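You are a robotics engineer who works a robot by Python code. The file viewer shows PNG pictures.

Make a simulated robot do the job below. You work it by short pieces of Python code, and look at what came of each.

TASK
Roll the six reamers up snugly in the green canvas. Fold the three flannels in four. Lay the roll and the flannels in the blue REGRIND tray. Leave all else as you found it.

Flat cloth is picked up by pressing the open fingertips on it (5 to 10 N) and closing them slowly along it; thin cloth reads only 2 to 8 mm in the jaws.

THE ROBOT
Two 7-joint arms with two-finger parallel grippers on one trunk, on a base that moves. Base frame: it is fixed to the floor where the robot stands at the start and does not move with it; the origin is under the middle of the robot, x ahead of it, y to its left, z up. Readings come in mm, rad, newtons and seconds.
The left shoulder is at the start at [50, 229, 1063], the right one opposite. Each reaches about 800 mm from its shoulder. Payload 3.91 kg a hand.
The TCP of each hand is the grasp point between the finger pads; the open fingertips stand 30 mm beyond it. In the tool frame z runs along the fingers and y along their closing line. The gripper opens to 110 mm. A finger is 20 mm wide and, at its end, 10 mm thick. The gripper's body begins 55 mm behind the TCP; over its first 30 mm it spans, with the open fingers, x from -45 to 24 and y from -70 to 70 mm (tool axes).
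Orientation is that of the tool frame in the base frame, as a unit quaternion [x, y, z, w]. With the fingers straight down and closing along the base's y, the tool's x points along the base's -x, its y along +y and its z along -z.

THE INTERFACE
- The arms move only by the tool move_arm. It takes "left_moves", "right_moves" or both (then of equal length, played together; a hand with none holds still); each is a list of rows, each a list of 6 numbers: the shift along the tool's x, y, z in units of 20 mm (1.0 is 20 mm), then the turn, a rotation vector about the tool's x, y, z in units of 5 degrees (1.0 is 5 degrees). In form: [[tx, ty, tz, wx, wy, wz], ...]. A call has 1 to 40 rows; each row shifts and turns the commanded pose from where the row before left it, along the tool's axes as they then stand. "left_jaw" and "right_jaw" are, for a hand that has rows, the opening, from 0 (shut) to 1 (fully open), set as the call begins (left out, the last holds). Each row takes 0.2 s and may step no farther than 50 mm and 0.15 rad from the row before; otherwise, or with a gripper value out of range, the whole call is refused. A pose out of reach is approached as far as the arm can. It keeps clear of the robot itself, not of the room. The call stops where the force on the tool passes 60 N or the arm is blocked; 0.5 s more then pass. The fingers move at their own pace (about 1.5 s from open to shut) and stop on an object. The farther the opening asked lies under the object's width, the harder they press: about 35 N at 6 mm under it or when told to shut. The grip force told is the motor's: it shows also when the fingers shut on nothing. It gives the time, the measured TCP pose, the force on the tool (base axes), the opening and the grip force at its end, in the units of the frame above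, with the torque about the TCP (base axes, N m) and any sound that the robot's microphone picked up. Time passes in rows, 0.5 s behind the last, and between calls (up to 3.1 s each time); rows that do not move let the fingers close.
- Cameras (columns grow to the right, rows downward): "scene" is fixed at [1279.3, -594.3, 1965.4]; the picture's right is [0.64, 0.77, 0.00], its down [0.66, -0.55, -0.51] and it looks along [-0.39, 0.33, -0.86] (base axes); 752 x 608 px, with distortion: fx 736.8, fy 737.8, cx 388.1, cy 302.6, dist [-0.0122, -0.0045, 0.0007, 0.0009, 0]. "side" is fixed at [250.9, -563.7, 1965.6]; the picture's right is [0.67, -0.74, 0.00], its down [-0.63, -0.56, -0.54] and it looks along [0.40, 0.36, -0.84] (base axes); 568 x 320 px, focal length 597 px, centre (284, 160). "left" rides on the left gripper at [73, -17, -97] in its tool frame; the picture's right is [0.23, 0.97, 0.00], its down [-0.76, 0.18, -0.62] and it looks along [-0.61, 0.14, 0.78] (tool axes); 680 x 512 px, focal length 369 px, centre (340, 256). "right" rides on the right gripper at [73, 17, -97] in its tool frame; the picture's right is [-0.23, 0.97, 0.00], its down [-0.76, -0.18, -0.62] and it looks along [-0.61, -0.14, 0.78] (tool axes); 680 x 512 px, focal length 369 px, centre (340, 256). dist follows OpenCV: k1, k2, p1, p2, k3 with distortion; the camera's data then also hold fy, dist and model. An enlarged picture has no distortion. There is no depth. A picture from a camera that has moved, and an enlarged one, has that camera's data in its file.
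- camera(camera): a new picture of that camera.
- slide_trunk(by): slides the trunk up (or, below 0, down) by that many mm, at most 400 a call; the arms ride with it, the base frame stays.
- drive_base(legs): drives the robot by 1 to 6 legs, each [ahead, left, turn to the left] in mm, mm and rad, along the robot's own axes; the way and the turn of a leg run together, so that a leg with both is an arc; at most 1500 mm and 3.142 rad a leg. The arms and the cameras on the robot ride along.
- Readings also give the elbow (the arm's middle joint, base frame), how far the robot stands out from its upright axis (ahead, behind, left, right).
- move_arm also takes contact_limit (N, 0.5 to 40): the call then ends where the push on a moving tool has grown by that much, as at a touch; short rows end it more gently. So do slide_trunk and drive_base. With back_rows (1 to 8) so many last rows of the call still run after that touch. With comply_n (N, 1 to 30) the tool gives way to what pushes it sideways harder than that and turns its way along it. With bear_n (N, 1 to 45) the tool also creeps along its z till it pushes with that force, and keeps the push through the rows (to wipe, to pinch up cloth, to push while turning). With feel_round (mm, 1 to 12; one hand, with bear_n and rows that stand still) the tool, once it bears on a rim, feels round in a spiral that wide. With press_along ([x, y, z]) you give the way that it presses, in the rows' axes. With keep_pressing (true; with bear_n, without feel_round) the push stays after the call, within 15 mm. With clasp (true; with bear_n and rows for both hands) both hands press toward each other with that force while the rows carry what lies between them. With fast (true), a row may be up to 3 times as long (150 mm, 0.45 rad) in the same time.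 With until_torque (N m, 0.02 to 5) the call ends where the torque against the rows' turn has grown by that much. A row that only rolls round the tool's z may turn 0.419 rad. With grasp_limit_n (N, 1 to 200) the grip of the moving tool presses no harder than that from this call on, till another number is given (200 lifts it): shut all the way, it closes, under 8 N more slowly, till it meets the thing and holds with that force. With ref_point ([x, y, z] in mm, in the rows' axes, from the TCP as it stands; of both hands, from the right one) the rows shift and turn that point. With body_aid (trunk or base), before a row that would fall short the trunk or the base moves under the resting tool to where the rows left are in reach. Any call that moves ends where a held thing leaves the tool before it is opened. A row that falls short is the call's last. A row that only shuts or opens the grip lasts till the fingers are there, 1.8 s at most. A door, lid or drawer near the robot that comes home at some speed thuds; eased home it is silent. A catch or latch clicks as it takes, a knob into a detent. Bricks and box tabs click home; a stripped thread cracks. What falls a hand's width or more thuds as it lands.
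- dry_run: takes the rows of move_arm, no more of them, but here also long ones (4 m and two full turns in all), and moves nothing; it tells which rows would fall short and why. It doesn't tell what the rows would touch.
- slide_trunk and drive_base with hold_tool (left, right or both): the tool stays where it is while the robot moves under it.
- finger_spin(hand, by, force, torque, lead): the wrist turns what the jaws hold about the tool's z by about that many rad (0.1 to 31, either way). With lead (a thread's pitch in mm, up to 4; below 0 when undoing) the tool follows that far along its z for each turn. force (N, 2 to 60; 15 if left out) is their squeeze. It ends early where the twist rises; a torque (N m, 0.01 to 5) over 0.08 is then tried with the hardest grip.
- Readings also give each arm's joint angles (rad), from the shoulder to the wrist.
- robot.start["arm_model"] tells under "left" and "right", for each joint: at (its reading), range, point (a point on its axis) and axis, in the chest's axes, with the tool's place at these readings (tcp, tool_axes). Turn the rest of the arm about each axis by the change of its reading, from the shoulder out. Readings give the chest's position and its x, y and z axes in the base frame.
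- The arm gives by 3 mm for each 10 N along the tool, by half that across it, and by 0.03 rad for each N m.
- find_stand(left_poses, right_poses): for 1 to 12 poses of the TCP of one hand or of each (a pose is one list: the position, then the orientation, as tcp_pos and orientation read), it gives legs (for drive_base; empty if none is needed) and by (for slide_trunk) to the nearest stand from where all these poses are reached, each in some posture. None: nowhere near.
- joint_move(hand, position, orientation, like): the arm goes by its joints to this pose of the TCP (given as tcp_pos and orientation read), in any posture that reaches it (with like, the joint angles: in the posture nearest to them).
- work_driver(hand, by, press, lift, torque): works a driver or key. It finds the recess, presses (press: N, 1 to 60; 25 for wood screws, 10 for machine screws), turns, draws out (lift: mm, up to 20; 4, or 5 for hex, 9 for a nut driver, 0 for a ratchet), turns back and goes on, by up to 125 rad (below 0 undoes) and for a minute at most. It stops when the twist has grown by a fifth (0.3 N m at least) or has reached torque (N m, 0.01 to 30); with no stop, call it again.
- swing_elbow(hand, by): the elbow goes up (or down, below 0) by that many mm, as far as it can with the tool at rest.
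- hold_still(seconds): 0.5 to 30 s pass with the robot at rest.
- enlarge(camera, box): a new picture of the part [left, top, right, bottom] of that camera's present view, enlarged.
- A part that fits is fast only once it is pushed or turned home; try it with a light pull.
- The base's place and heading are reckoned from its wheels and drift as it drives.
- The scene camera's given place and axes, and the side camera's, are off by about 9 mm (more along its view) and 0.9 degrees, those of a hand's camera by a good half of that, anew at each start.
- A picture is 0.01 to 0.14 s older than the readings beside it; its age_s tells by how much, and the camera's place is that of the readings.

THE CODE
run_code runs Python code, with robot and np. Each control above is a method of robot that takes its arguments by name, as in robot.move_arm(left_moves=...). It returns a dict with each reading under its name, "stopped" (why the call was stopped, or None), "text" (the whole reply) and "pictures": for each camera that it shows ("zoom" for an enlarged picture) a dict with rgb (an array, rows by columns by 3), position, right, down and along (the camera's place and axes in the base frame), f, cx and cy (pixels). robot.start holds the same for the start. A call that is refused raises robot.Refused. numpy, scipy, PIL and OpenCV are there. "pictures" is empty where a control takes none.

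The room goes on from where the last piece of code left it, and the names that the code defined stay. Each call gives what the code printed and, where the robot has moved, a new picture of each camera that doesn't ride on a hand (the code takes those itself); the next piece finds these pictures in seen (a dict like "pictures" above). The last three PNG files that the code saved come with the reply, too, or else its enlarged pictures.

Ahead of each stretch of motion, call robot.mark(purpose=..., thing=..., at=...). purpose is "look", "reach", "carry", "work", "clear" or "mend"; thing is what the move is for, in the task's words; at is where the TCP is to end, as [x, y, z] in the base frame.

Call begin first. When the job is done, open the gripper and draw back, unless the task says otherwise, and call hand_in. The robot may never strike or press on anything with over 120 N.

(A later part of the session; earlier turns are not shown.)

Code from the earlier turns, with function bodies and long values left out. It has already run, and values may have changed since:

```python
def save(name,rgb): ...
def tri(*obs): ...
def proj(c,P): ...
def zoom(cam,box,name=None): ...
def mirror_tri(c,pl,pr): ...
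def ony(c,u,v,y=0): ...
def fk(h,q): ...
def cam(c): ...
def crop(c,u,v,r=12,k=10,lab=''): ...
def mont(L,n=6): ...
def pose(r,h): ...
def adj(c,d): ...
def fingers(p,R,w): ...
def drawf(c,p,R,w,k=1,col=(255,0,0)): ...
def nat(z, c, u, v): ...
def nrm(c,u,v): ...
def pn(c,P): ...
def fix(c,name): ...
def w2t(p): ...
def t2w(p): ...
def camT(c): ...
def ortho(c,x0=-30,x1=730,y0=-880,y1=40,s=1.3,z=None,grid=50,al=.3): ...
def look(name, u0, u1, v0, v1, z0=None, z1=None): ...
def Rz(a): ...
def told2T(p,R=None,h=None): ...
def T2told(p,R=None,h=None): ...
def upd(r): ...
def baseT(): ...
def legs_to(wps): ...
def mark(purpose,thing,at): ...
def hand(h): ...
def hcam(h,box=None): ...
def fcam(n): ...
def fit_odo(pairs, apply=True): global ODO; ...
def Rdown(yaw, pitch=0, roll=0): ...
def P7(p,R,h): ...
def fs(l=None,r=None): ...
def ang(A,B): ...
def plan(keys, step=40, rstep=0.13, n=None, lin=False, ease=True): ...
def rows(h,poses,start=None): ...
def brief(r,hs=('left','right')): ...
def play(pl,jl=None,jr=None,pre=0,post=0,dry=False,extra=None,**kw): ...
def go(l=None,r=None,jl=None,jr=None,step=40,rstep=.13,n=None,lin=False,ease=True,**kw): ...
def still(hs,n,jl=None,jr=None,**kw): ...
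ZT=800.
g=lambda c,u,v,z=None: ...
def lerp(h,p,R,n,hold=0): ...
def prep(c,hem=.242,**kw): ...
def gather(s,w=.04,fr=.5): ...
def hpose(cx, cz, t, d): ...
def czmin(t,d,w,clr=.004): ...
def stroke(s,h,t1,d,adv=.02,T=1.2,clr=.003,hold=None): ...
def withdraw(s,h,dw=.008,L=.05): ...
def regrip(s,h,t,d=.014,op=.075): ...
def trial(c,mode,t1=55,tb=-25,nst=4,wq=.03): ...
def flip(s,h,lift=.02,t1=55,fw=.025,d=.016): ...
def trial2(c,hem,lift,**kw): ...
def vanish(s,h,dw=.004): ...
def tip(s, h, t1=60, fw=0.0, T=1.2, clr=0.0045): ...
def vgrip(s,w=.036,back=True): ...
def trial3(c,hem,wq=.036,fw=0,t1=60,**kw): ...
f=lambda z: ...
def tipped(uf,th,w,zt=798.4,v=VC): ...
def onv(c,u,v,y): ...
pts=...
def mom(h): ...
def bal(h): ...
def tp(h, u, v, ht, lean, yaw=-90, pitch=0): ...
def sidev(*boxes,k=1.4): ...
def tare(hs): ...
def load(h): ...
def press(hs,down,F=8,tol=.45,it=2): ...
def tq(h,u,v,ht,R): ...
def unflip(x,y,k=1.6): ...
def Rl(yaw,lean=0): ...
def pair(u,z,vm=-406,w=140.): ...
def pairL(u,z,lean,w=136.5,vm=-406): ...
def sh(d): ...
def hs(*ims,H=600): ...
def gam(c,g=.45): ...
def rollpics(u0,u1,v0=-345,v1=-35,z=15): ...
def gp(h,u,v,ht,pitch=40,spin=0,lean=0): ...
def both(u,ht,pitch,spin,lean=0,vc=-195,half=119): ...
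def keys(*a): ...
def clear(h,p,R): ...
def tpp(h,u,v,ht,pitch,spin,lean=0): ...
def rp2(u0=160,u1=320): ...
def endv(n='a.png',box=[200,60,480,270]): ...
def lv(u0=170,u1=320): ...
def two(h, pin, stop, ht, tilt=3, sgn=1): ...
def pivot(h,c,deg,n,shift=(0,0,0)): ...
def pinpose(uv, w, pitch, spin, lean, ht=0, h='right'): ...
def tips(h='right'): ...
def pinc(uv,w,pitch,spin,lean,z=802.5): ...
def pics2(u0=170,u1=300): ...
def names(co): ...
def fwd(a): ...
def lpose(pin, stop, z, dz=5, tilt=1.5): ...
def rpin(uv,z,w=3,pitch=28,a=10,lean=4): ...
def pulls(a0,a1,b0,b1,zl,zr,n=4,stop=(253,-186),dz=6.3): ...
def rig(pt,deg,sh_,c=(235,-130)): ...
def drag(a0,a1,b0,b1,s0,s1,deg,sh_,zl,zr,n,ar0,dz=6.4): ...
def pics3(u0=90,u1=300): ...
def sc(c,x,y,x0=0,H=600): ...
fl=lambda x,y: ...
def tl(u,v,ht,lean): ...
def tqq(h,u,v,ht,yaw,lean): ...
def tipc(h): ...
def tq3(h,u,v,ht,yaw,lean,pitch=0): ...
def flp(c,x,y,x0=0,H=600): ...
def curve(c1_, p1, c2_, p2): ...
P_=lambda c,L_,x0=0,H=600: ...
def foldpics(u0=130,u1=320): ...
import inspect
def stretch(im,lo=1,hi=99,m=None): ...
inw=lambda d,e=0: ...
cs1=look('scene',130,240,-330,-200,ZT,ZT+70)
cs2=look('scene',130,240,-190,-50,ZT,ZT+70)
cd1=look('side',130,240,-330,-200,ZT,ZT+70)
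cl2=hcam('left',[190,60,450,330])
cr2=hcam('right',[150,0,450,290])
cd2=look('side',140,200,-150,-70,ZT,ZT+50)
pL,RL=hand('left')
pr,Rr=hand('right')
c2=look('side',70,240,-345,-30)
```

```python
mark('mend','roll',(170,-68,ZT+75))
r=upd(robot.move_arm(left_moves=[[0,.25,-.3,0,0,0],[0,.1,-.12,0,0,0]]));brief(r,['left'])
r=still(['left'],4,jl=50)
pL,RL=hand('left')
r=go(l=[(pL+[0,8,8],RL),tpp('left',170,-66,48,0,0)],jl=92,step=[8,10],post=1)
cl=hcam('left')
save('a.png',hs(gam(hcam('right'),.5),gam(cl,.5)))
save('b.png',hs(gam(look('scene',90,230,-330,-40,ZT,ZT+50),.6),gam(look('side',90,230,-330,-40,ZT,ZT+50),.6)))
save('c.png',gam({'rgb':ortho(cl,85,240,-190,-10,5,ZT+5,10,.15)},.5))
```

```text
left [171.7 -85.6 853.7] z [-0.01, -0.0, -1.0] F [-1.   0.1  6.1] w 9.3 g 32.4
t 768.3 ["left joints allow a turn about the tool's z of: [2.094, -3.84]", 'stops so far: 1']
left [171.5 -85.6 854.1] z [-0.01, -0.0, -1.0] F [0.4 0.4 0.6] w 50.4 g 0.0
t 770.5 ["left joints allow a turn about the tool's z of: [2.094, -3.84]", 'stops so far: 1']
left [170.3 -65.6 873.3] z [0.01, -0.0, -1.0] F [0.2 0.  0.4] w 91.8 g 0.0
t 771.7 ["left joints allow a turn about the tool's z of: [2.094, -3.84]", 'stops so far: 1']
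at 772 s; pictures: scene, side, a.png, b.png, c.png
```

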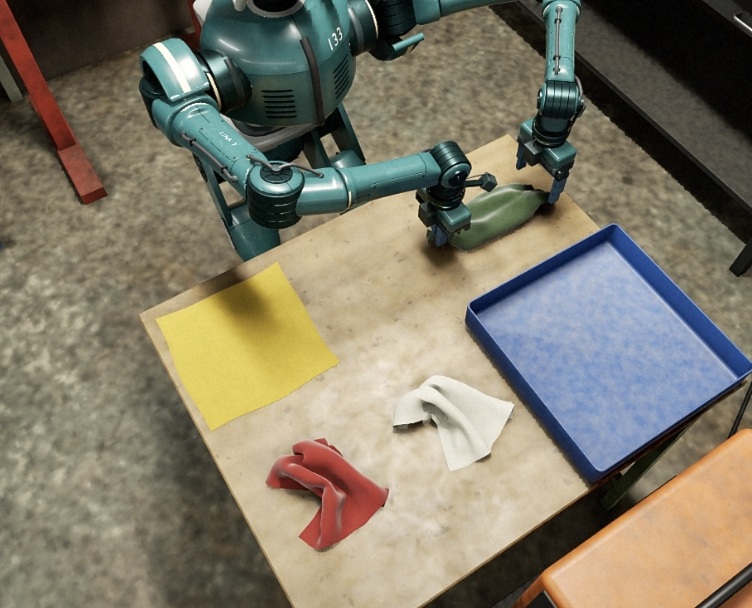

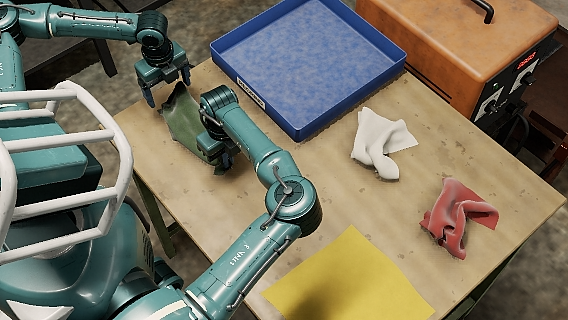

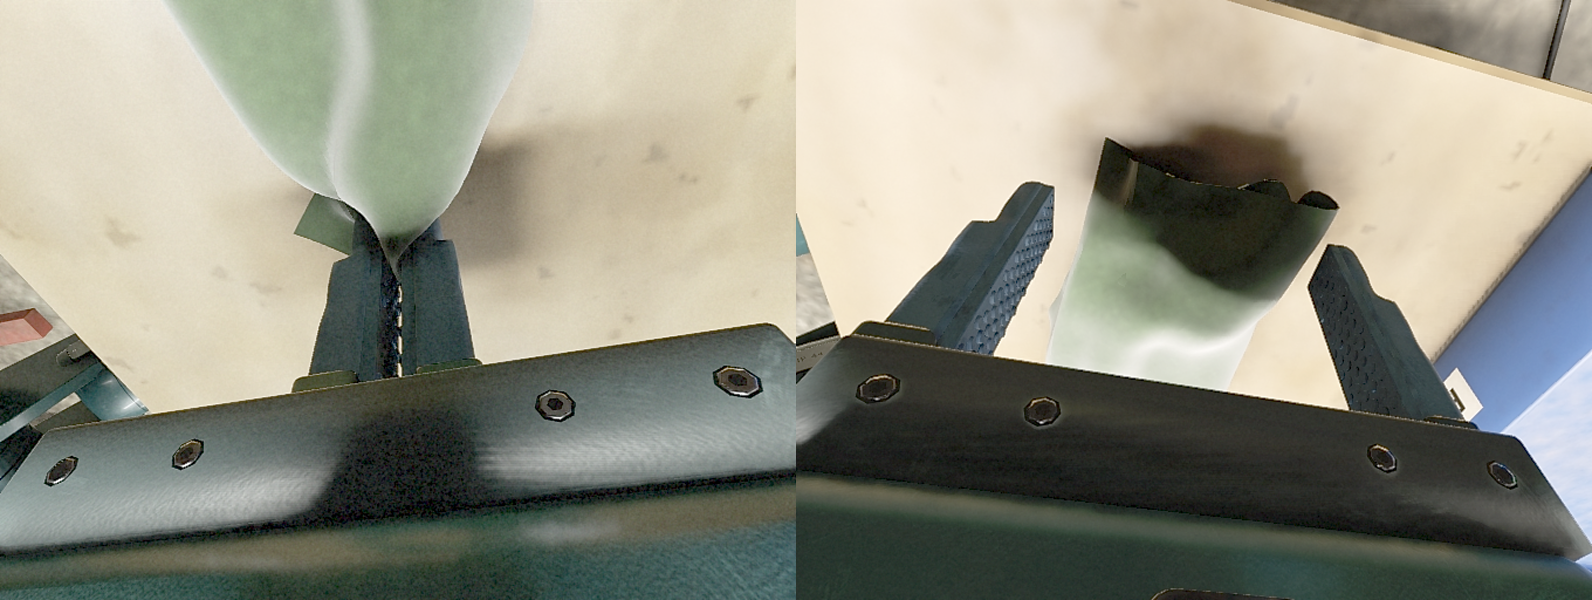

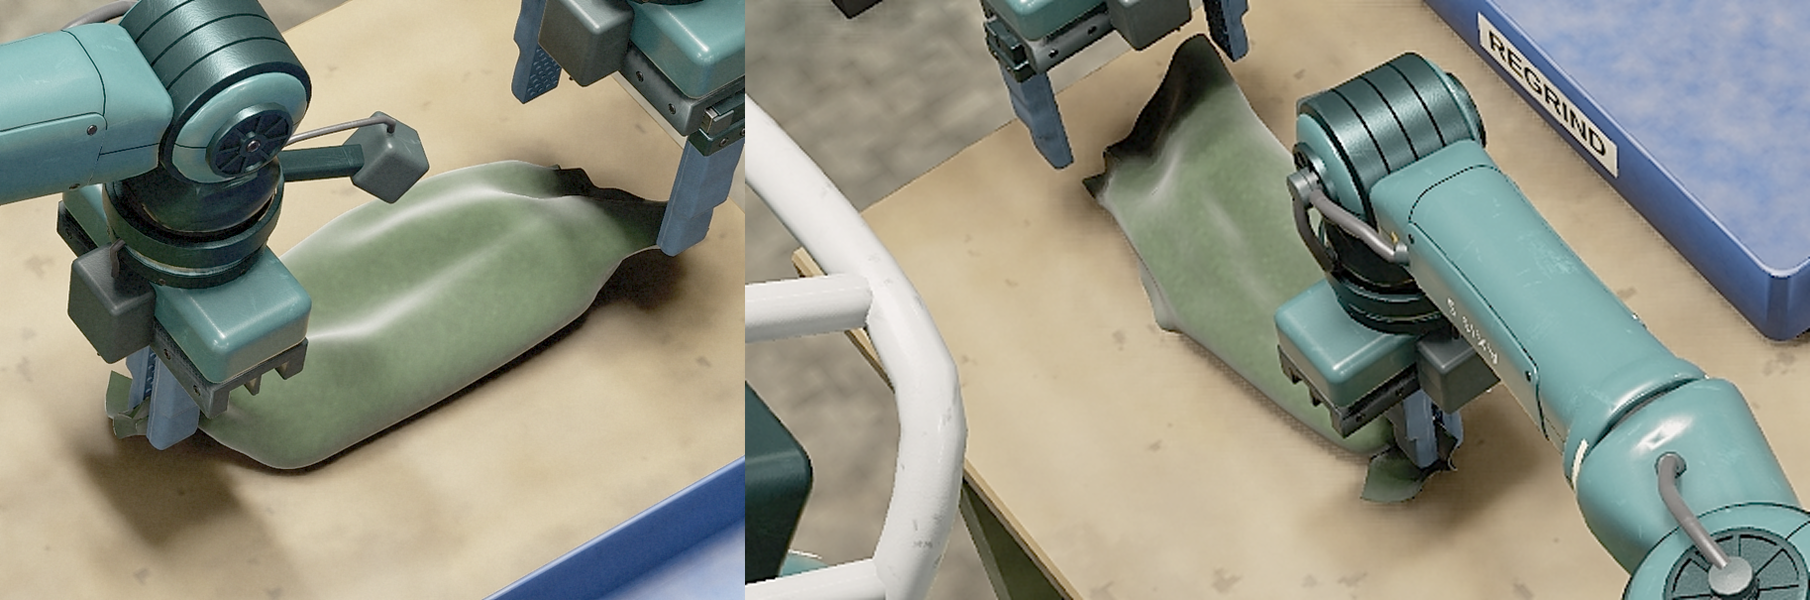

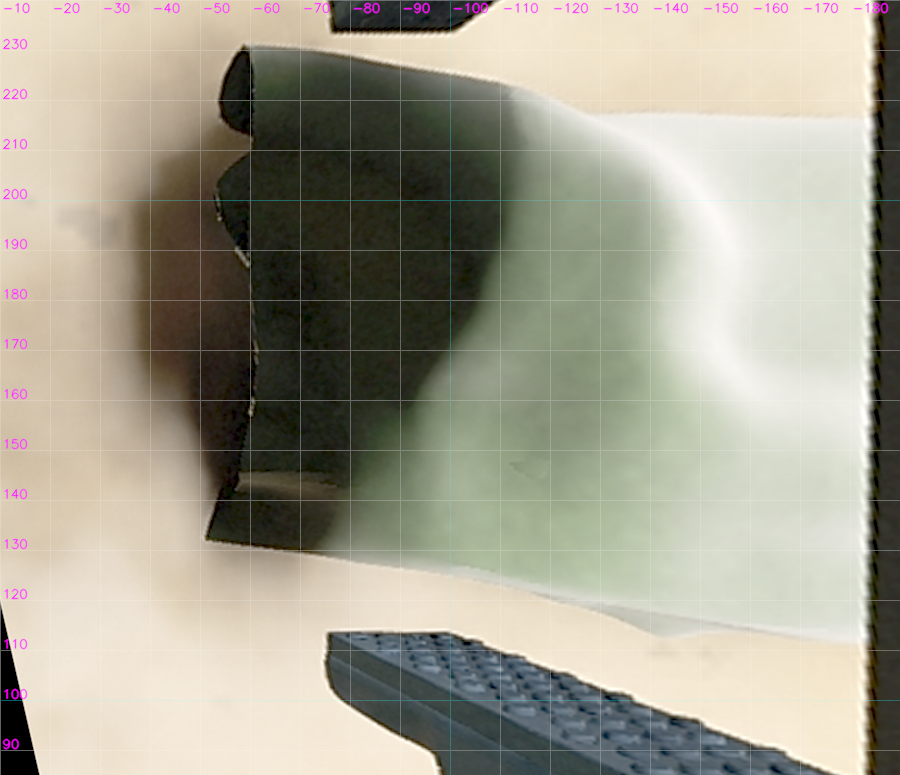

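```python
cl2=hcam('left',[200,80,500,340])
save('a.png',gam(cl2,.33))
cd2=look('side',110,230,-190,-40,ZT,ZT+50);cs2=look('scene',110,230,-190,-40,ZT,ZT+50)
save('b.png',hs(gam(cd2,.5),gam(cs2,.5),H=620))
c1=look('scene',70,240,-345,-30);c2=look('side',70,240,-345,-30)
save('c.png',np.vstack([gam({'rgb':ortho(c1,70,240,-350,-10,3.6,ZT+10,10,.12)},.6),gam({'rgb':ortho(c2,70,240,-350,-10,3.6,ZT+6,10,.12)},.6)]))
```

```text
at 772 s; pictures: a.png, b.png, c.png
```

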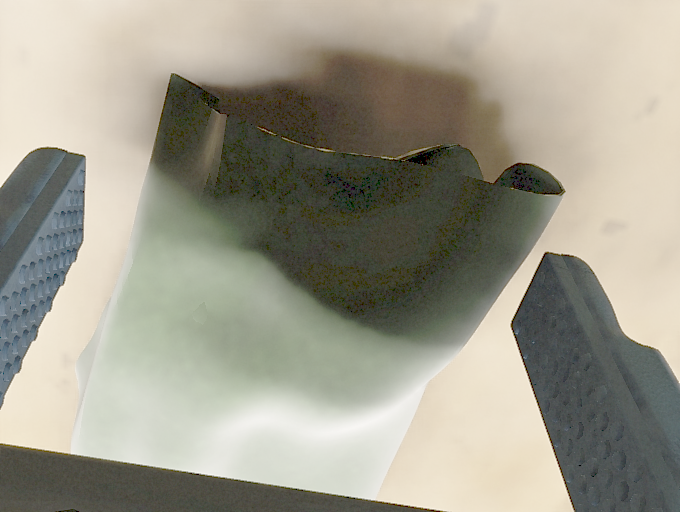

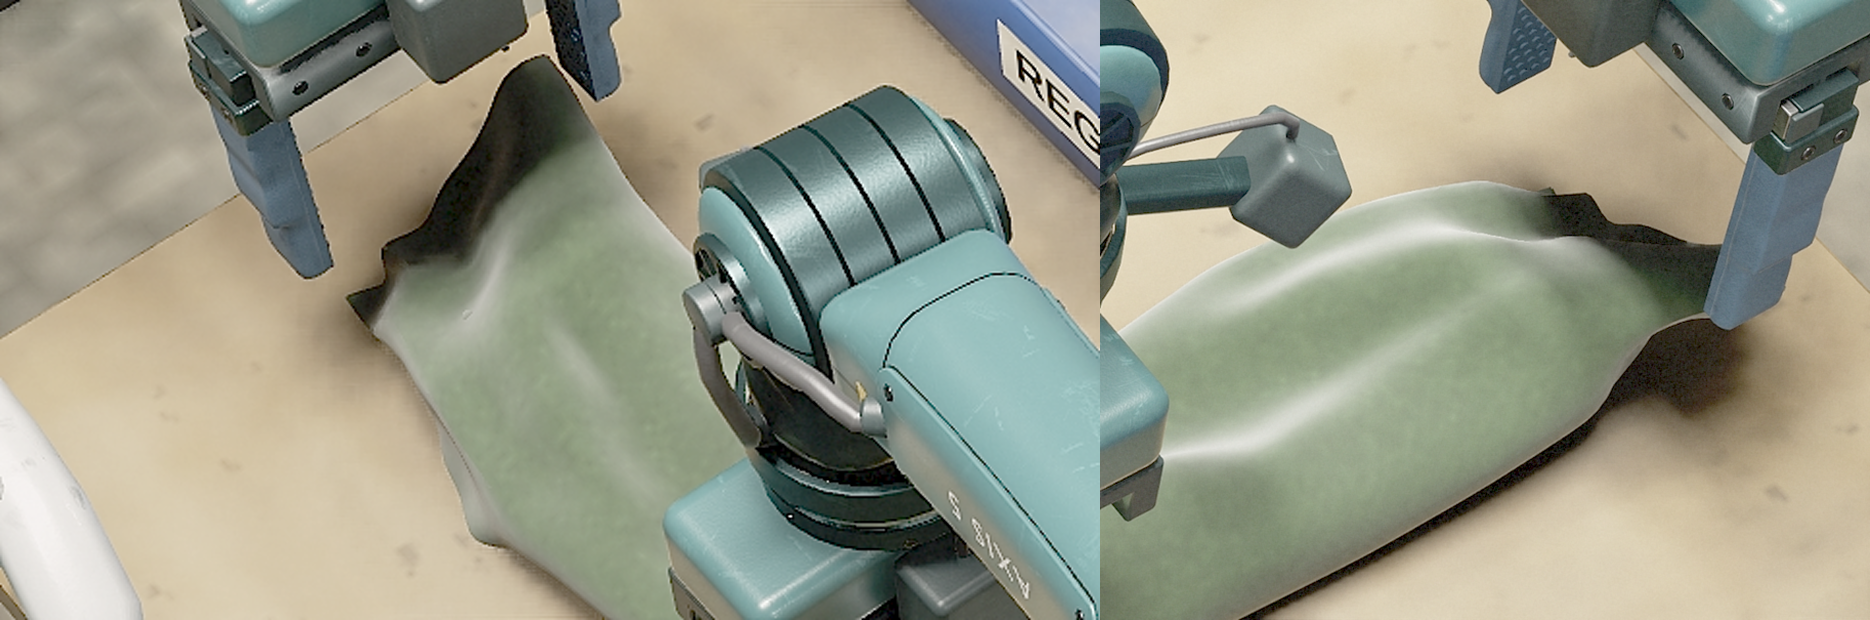

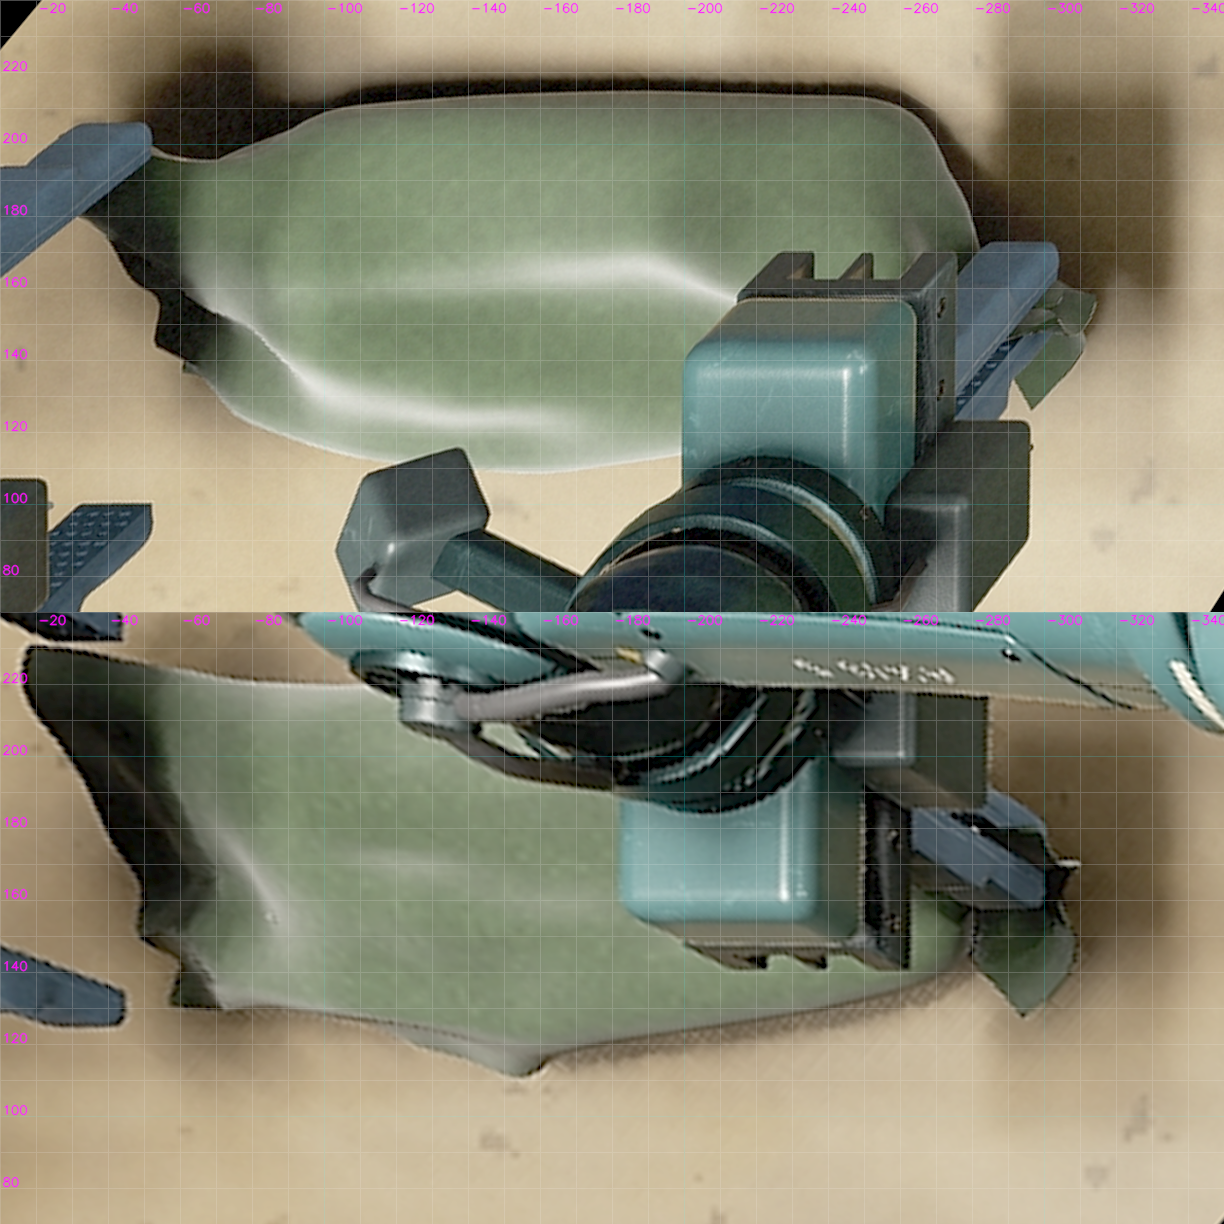

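```python
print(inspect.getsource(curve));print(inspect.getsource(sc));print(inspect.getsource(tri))
print(cd2['rgb'].shape,cs2['rgb'].shape,cl2['rgb'].shape)
print('front',tri((cl2,560,195),(cd2,*sc(cd2,545,57,0,620))))
print('corner',tri((cl2,172,73),(cd2,*sc(cd2,347,298,0,620))))
print('kink',tri((cl2,225,113),(cd2,*sc(cd2,385,245,0,620))))
print('bump',tri((cl2,78,362),(cd2,*sc(cd2,475,538,0,620))))
pts=[(172,73),(200,88),(225,113),(260,128),(300,143),(350,153),(400,160),(450,172),(500,184),(540,196),(563,195)]
sp=[sc(cd2,x,y,0,620) for x,y in[(347,298),(370,290),(387,283),(382,250),(400,238),(425,225),(435,195),(455,170),(475,140),(490,105),(505,75),(530,58),(548,57)]]
print(curve(cl2,pts,cd2,sp))
```

```text
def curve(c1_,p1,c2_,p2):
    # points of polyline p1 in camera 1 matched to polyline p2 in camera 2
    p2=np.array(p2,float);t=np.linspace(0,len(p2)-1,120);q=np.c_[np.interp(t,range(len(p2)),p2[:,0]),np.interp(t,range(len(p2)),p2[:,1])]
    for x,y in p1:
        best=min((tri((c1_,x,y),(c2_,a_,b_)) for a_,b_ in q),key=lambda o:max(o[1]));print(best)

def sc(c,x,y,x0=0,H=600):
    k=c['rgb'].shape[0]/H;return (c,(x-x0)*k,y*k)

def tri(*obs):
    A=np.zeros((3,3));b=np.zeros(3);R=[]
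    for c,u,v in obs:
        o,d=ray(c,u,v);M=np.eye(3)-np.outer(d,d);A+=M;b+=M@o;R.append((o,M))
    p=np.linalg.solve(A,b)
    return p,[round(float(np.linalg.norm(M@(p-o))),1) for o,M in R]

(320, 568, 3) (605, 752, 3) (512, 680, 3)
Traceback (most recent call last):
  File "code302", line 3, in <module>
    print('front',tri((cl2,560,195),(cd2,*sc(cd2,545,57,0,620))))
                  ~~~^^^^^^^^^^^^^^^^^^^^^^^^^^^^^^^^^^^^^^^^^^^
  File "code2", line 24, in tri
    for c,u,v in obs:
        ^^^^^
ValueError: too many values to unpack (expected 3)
at 772 s; pictures: none, as the robot has not moved
```

```python
print('front',tri((cl2,560,195),sc(cd2,545,57,0,620)))
print('corner',tri((cl2,172,73),sc(cd2,347,298,0,620)))
print('kink',tri((cl2,225,113),sc(cd2,385,245,0,620)))
print('bump',tri((cl2,78,362),sc(cd2,475,538,0,620)))
pts=[(172,73),(200,88),(225,113),(260,128),(300,143),(350,153),(400,160),(450,172),(500,184),(540,196),(563,195)]
sp=[sc(cd2,x,y,0,620)[1:] for x,y in[(347,298),(370,290),(387,283),(382,250),(400,238),(425,225),(435,195),(455,170),(475,140),(490,105),(505,75),(530,58),(548,57)]]
curve(cl2,pts,cd2,sp)
```

```text
front (array([215.7, -45.7, 839.5]), [1.7, 1.7])
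corner (array([131.9, -53. , 800.2]), [0.4, 0.4])
kink (array([146.7, -54.2, 814.4]), [1.4, 1.4])
bump (array([ 112. , -149. ,  797.7]), [0.7, 0.7])
(array([131.9, -53. , 800.2]), [0.4, 0.4])
(array([138. , -54.8, 800.2]), [0.1, 0.1])
(array([145.1, -56.7, 807.2]), [0.0, 0.0])
(array([153.3, -55.4, 814.5]), [0.1, 0.1])
(array([162.8, -55.9, 816.8]), [0.1, 0.1])
(array([173.1, -53. , 823.3]), [0.1, 0.1])
(array([183.4, -50.5, 827.4]), [0.1, 0.1])
(array([192.5, -48.1, 833.8]), [0.0, 0.0])
(array([200.9, -45.7, 840.1]), [0.1, 0.1])
(array([208.7, -45.3, 842.7]), [0.0, 0.0])
(array([213.4, -44.5, 841.7]), [0.0, 0.0])
at 772 s; pictures: none, as the robot has not moved
```

```python
mark('mend','roll',(187,-68,ZT+32))
tare(['left'])
r=go(l=[tpp('left',187,-68,44,0,0),tpp('left',187,-68,20,0,0),tpp('left',187,-68,5,0,0)],step=[9,12,6],jl=71)
print(load('left'))
press(['left'],5,F=4,it=1)
cl=hcam('left')
save('a.png',hs(gam(hcam('left',[150,40,520,340]),.36),gam(look('side',110,230,-190,-40,ZT,ZT+50),.5)))
```

```text
left [187.2 -67.6 833.5] z [-0.0, 0.01, -1.0] F [0.3 0.4 0.5] w 70.8 g 0.1
t 773.6 ["left joints allow a turn about the tool's z of: [2.094, -3.84]", 'stops so far: 1']
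(np.float64(0.006615399945114456), np.float64(0.09933881597403299))
left [187.5 -67.6 828.2] z [-0.01, 0.01, -1.0] F [0.  0.6 3.4] w 70.8 g 0.7
t 774.7 ["left joints allow a turn about the tool's z of: [2.094, -3.84]", 'stops so far: 1']
left balance 0.95 N 2.9 corr 0.34
left balance 0.85 N 3.1 corr 0.33
at 776 s; pictures: scene, side, a.png
```

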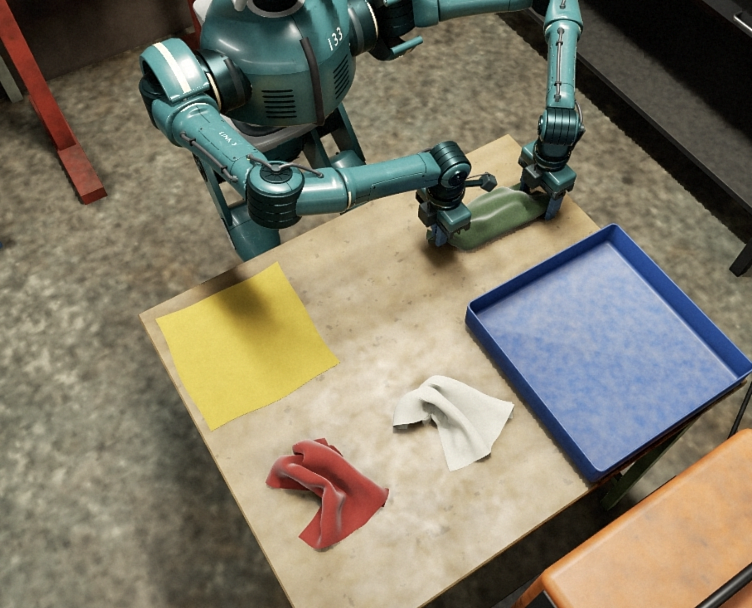

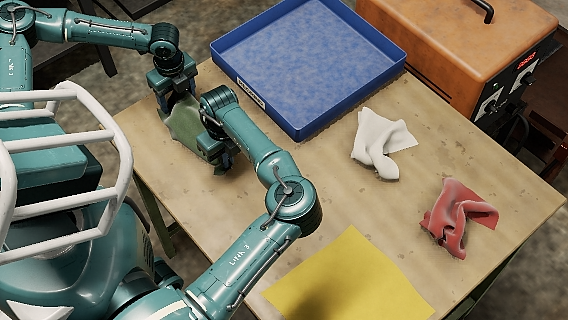

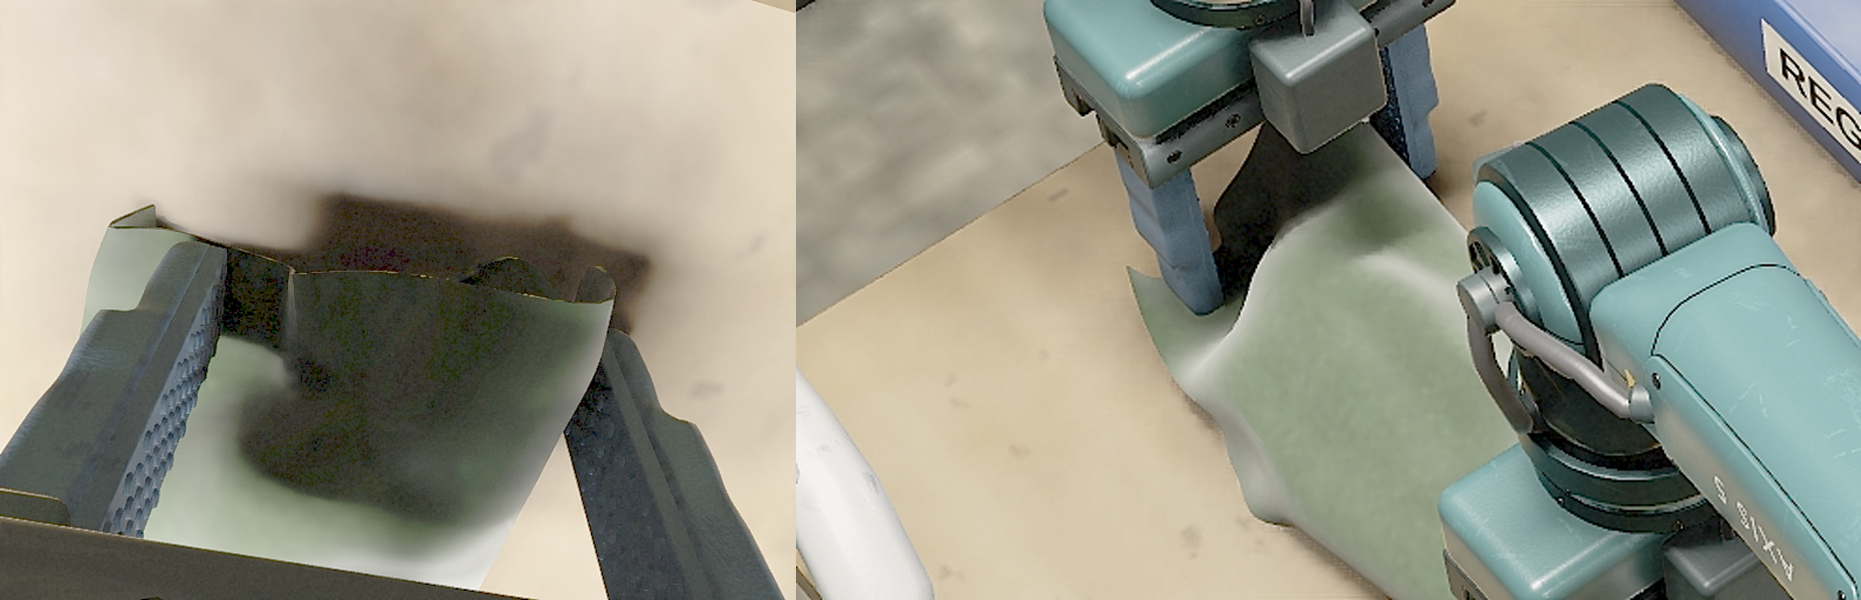

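```python
inw=lambda d,e=0:[[d*a/20,e*a/20,0,0,0,0] for a in(.25,.25,.25,.25)]+[[0]*6]*5
r=upd(robot.move_arm(left_moves=inw(-2,-4),left_jaw=0,bear_n=2.5));brief(r,['left'])
print(load('left'))
save('a.png',hs(gam(hcam('left',[190,60,470,330]),.36),gam(look('side',110,230,-190,-40,ZT,ZT+50),.5)))
save('b.png',hs(gam(look('scene',90,230,-330,-40,ZT,ZT+50),.6),gam(look('side',90,230,-330,-40,ZT,ZT+50),.6)))
```

```text
left [182.9 -69.8 828.5] z [-0.01, 0.0, -1.0] F [-1.2 -0.4  2.9] w 5.7 g 3.9
t 777.5 ["left joints allow a turn about the tool's z of: [2.094, -3.84]", 'stops so far: 1']
(np.float64(0.013742322513438897), np.float64(2.3926389160966077))
at 778 s; pictures: scene, side, a.png, b.png
```

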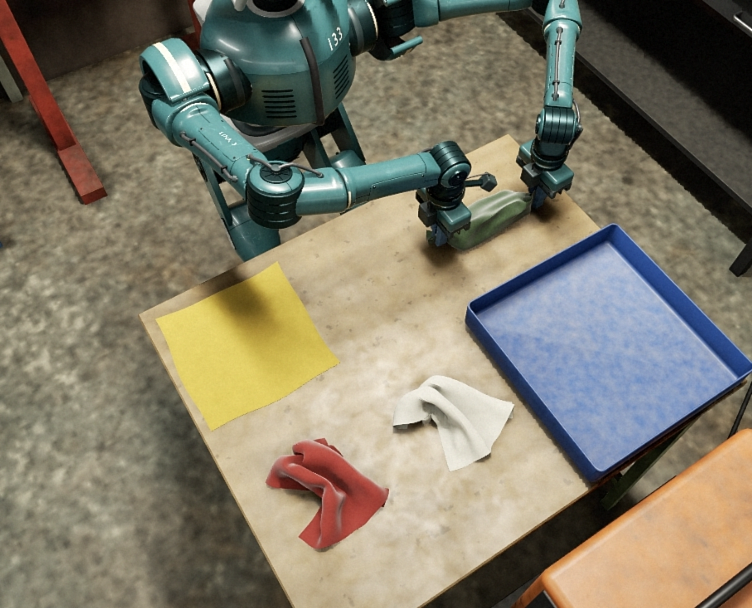

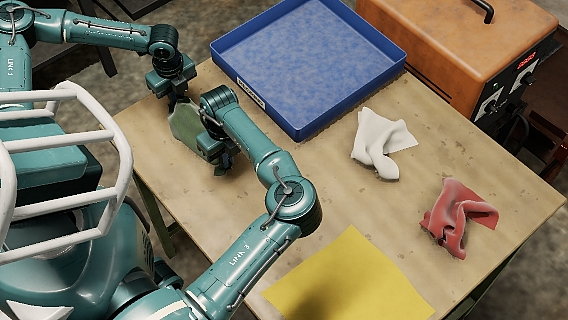

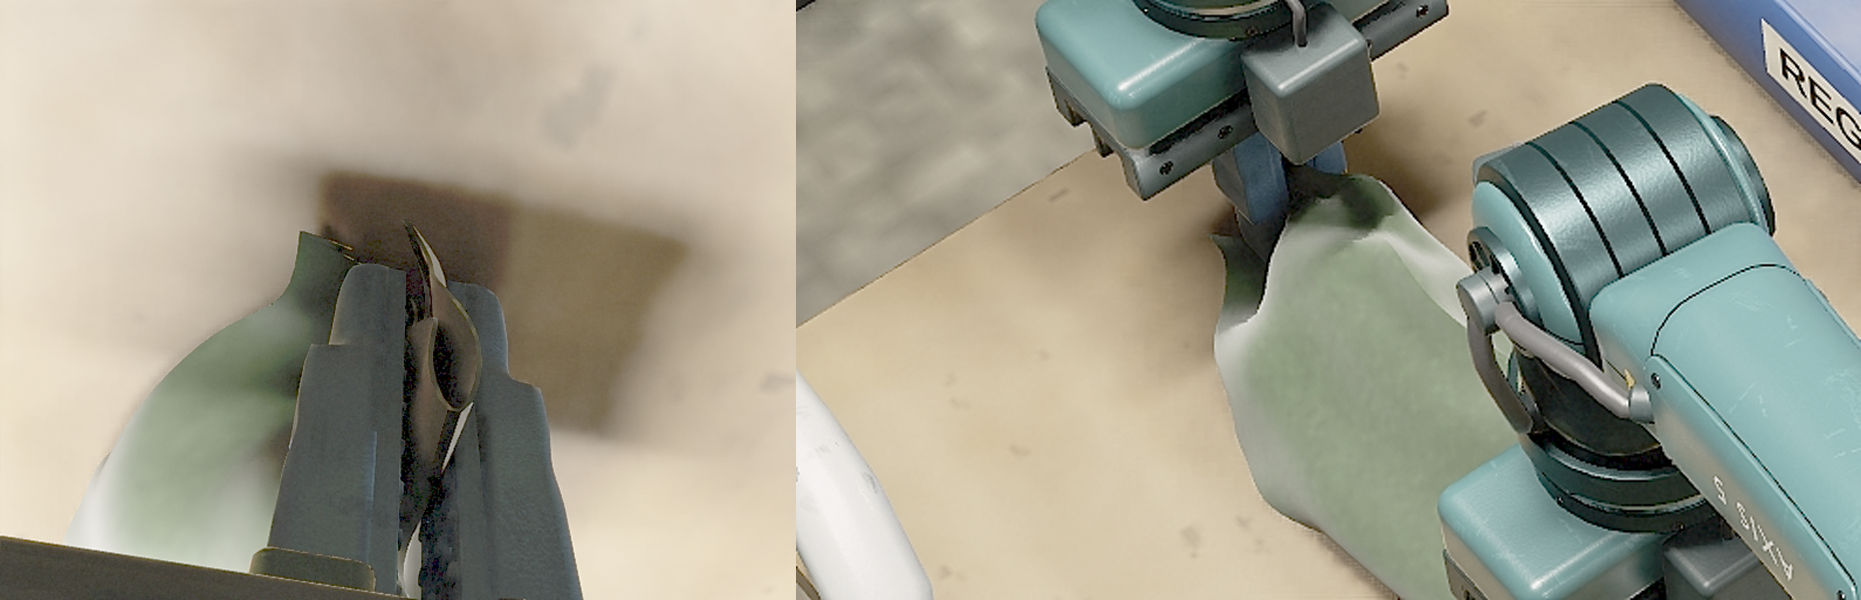

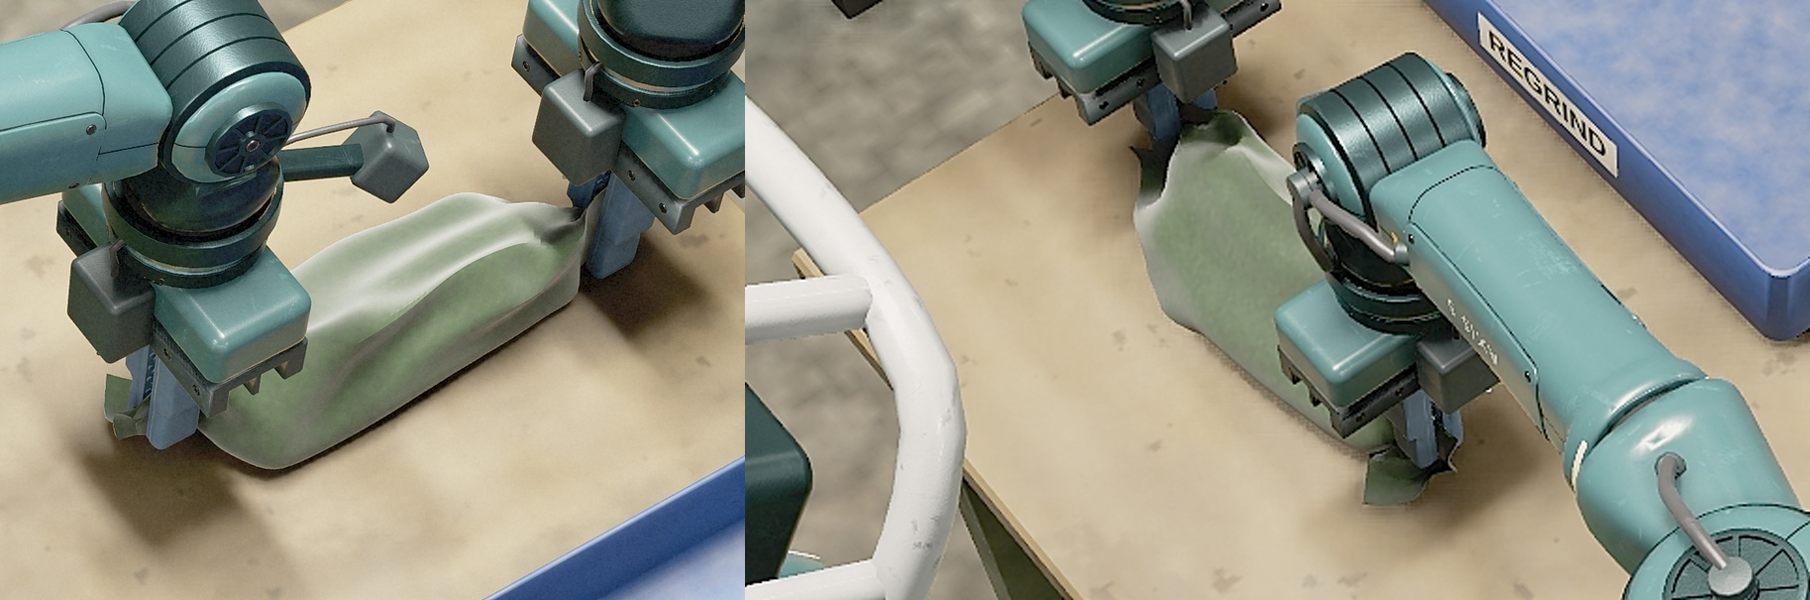

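```python
mark('work','roll',(180,-68,ZT+70))
r=still(['left'],2)
pL,RL=hand('left');pr,Rr=hand('right')
r=go(l=[(pL+[-1,1,20],RL),(pL+[-3,2,40],RL)],r=[(pr+[8,0,10],Rr),(pr+[14,-1,26],Rr)],step=[6,6],post=2)
print(load('left'),load('right'),tipc('left'),tipc('right'))
def hpics(u0=100,u1=240):
    save('a.png',hs(gam(hcam('right'),.5),gam(hcam('left'),.45)))
    save('b.png',hs(gam(look('scene',u0,u1,-330,-40,ZT,ZT+70),.6),gam(look('side',u0,u1,-330,-40,ZT,ZT+70),.6)))
hpics()
```

```text
left [182.9 -69.8 828.4] z [-0.01, 0.0, -1.0] F [-1.1 -0.6  2.9] w 5.7 g 3.9
t 778.0 ["left joints allow a turn about the tool's z of: [2.094, -3.84]", 'stops so far: 1']
left [179.8 -67.9 867.6] z [-0.01, 0.0, -1.0] F [ 0.  -1.1 -2.5] w 3.0 g 34.4
right [ 181.3 -298.4  874.8] z [-0.01, 0.01, -1.0] F [-0.3  1.3 -3.5] w 3.6 g 34.8
t 780.1 ["left joints allow a turn about the tool's z of: [2.094, -3.84]", "right joints allow a turn about the tool's z of: [3.491, -2.793]", 'stops so far: 1']
(np.float64(0.013465668151324921), np.float64(-2.9953698471457915)) (np.float64(-0.02001066043289232), np.float64(-4.009987215525767)) [179.5 -67.8  39. ] [ 180.9 -298.2   42.3]
at 782 s; pictures: scene, side, a.png, b.png
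```

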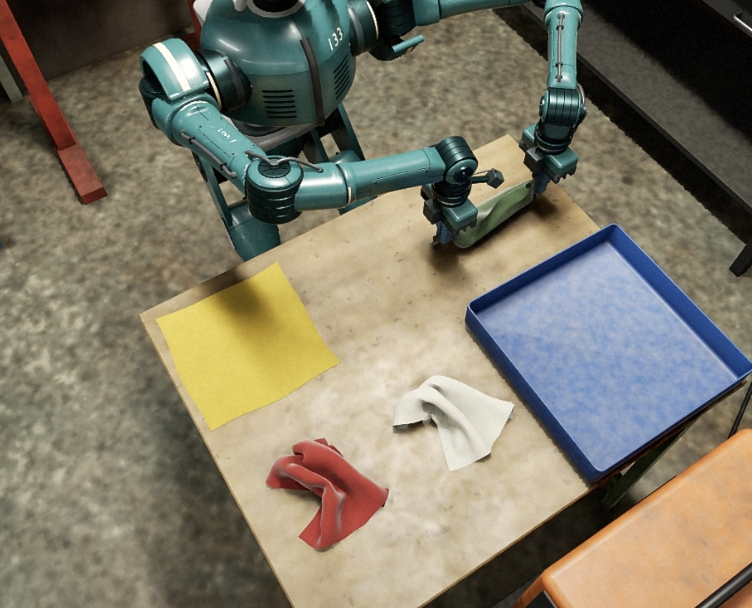

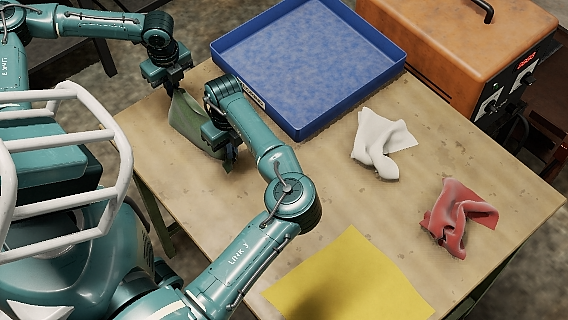

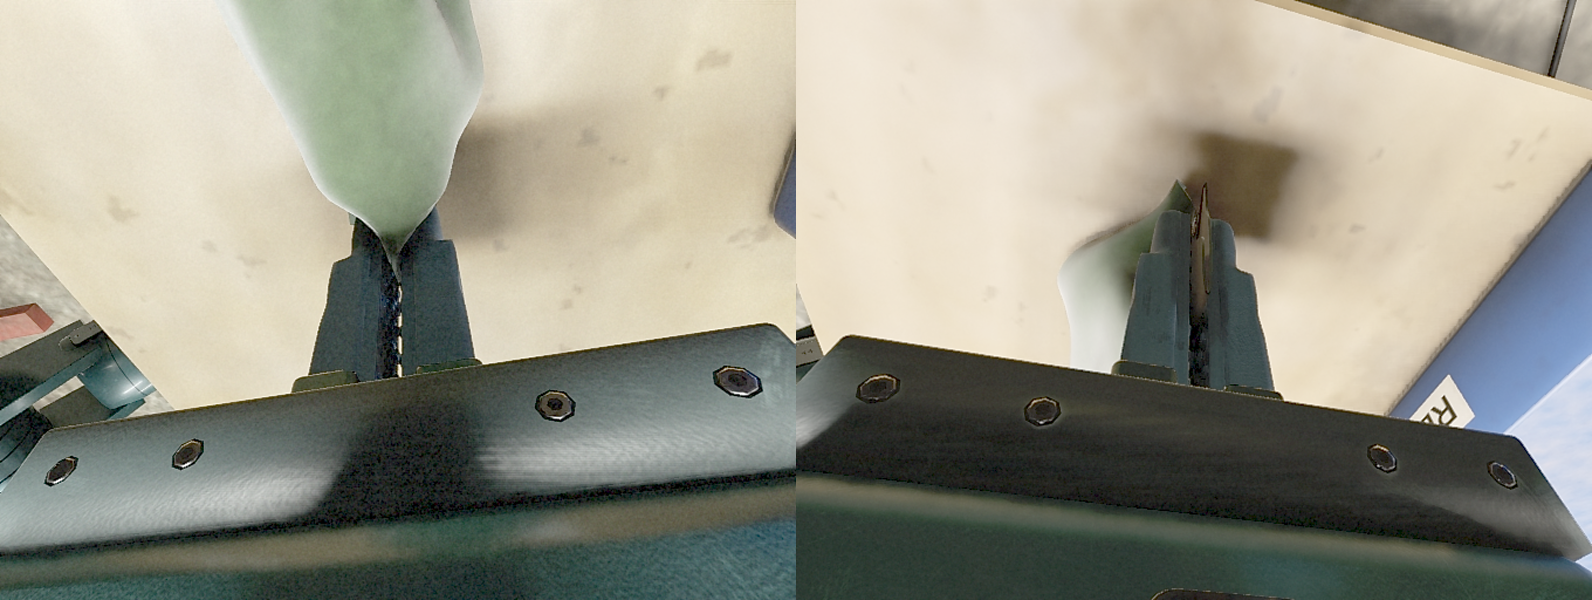

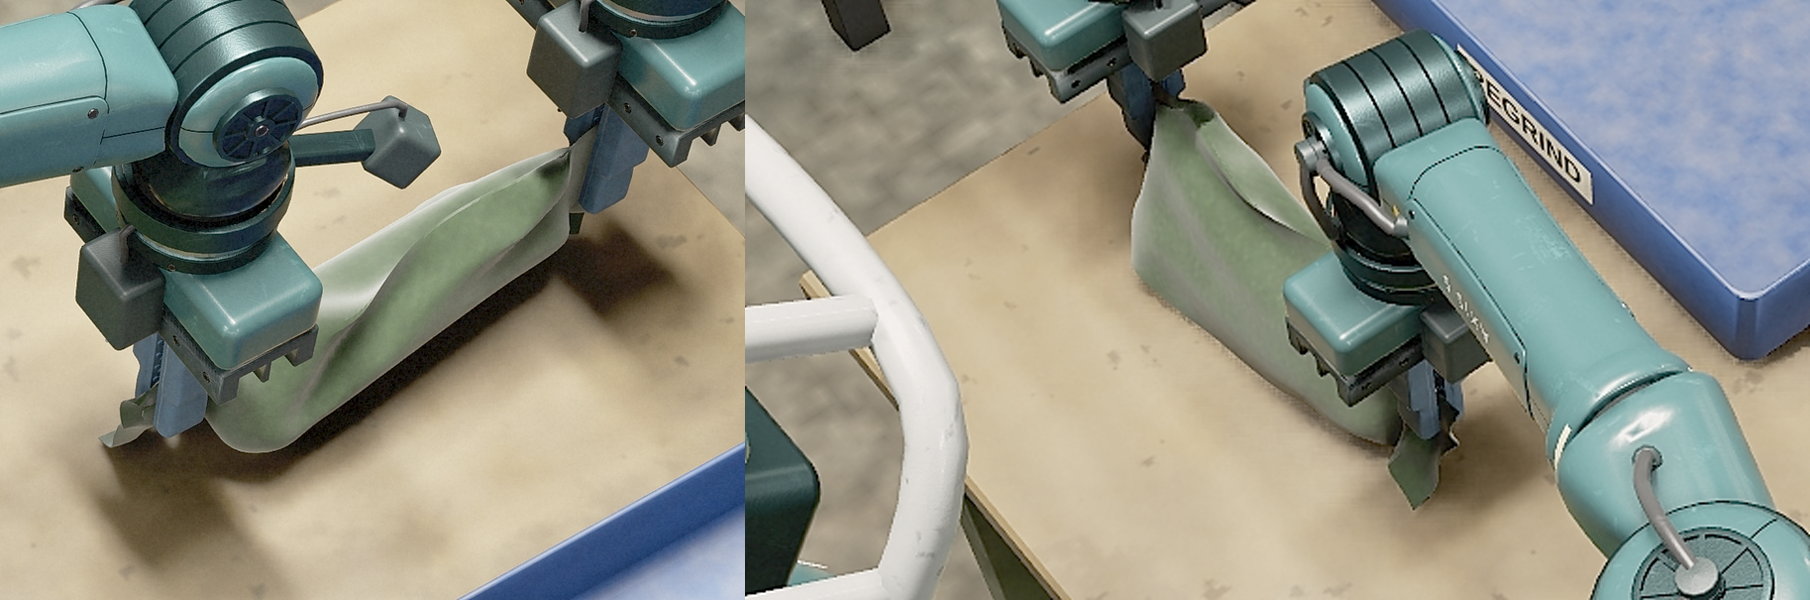

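```python
c2a=look('side',90,260,-345,-30);cla=hcam('left')
pL,RL=hand('left');pr,Rr=hand('right')
r=go(l=[(pL+[-4,1,12],RL)],r=[(pr+[-3,-1,7],Rr)],n=4,post=2)
print(load('left'),load('right'),tipc('left'),tipc('right'))
hpics()
c2=look('side',90,260,-345,-30)
save('c.png',np.vstack([gam({'rgb':ortho(c,100,240,-350,-30,4,ZT+6,10,.12)},.6) for c in(c2a,c2)]))
```

```text
left [176.3 -66.6 879.7] z [-0.01, 0.0, -1.0] F [ 0.1 -2.2 -3.1] w 3.0 g 34.7
right [ 178.3 -299.9  881. ] z [-0.01, 0.01, -1.0] F [-0.3  2.  -3.6] w 3.6 g 35.3
t 787.4 ["left joints allow a turn about the tool's z of: [2.094, -3.84]", "right joints allow a turn about the tool's z of: [3.491, -2.793]", 'stops so far: 1']
(np.float64(0.0210698697059001), np.float64(-3.5917497076941944)) (np.float64(-0.023246707642334188), np.float64(-4.113259870056673)) [176.1 -66.5  51.1] [ 178.  -299.8   48.5]
at 788 s; pictures: scene, side, a.png, b.png, c.png
```

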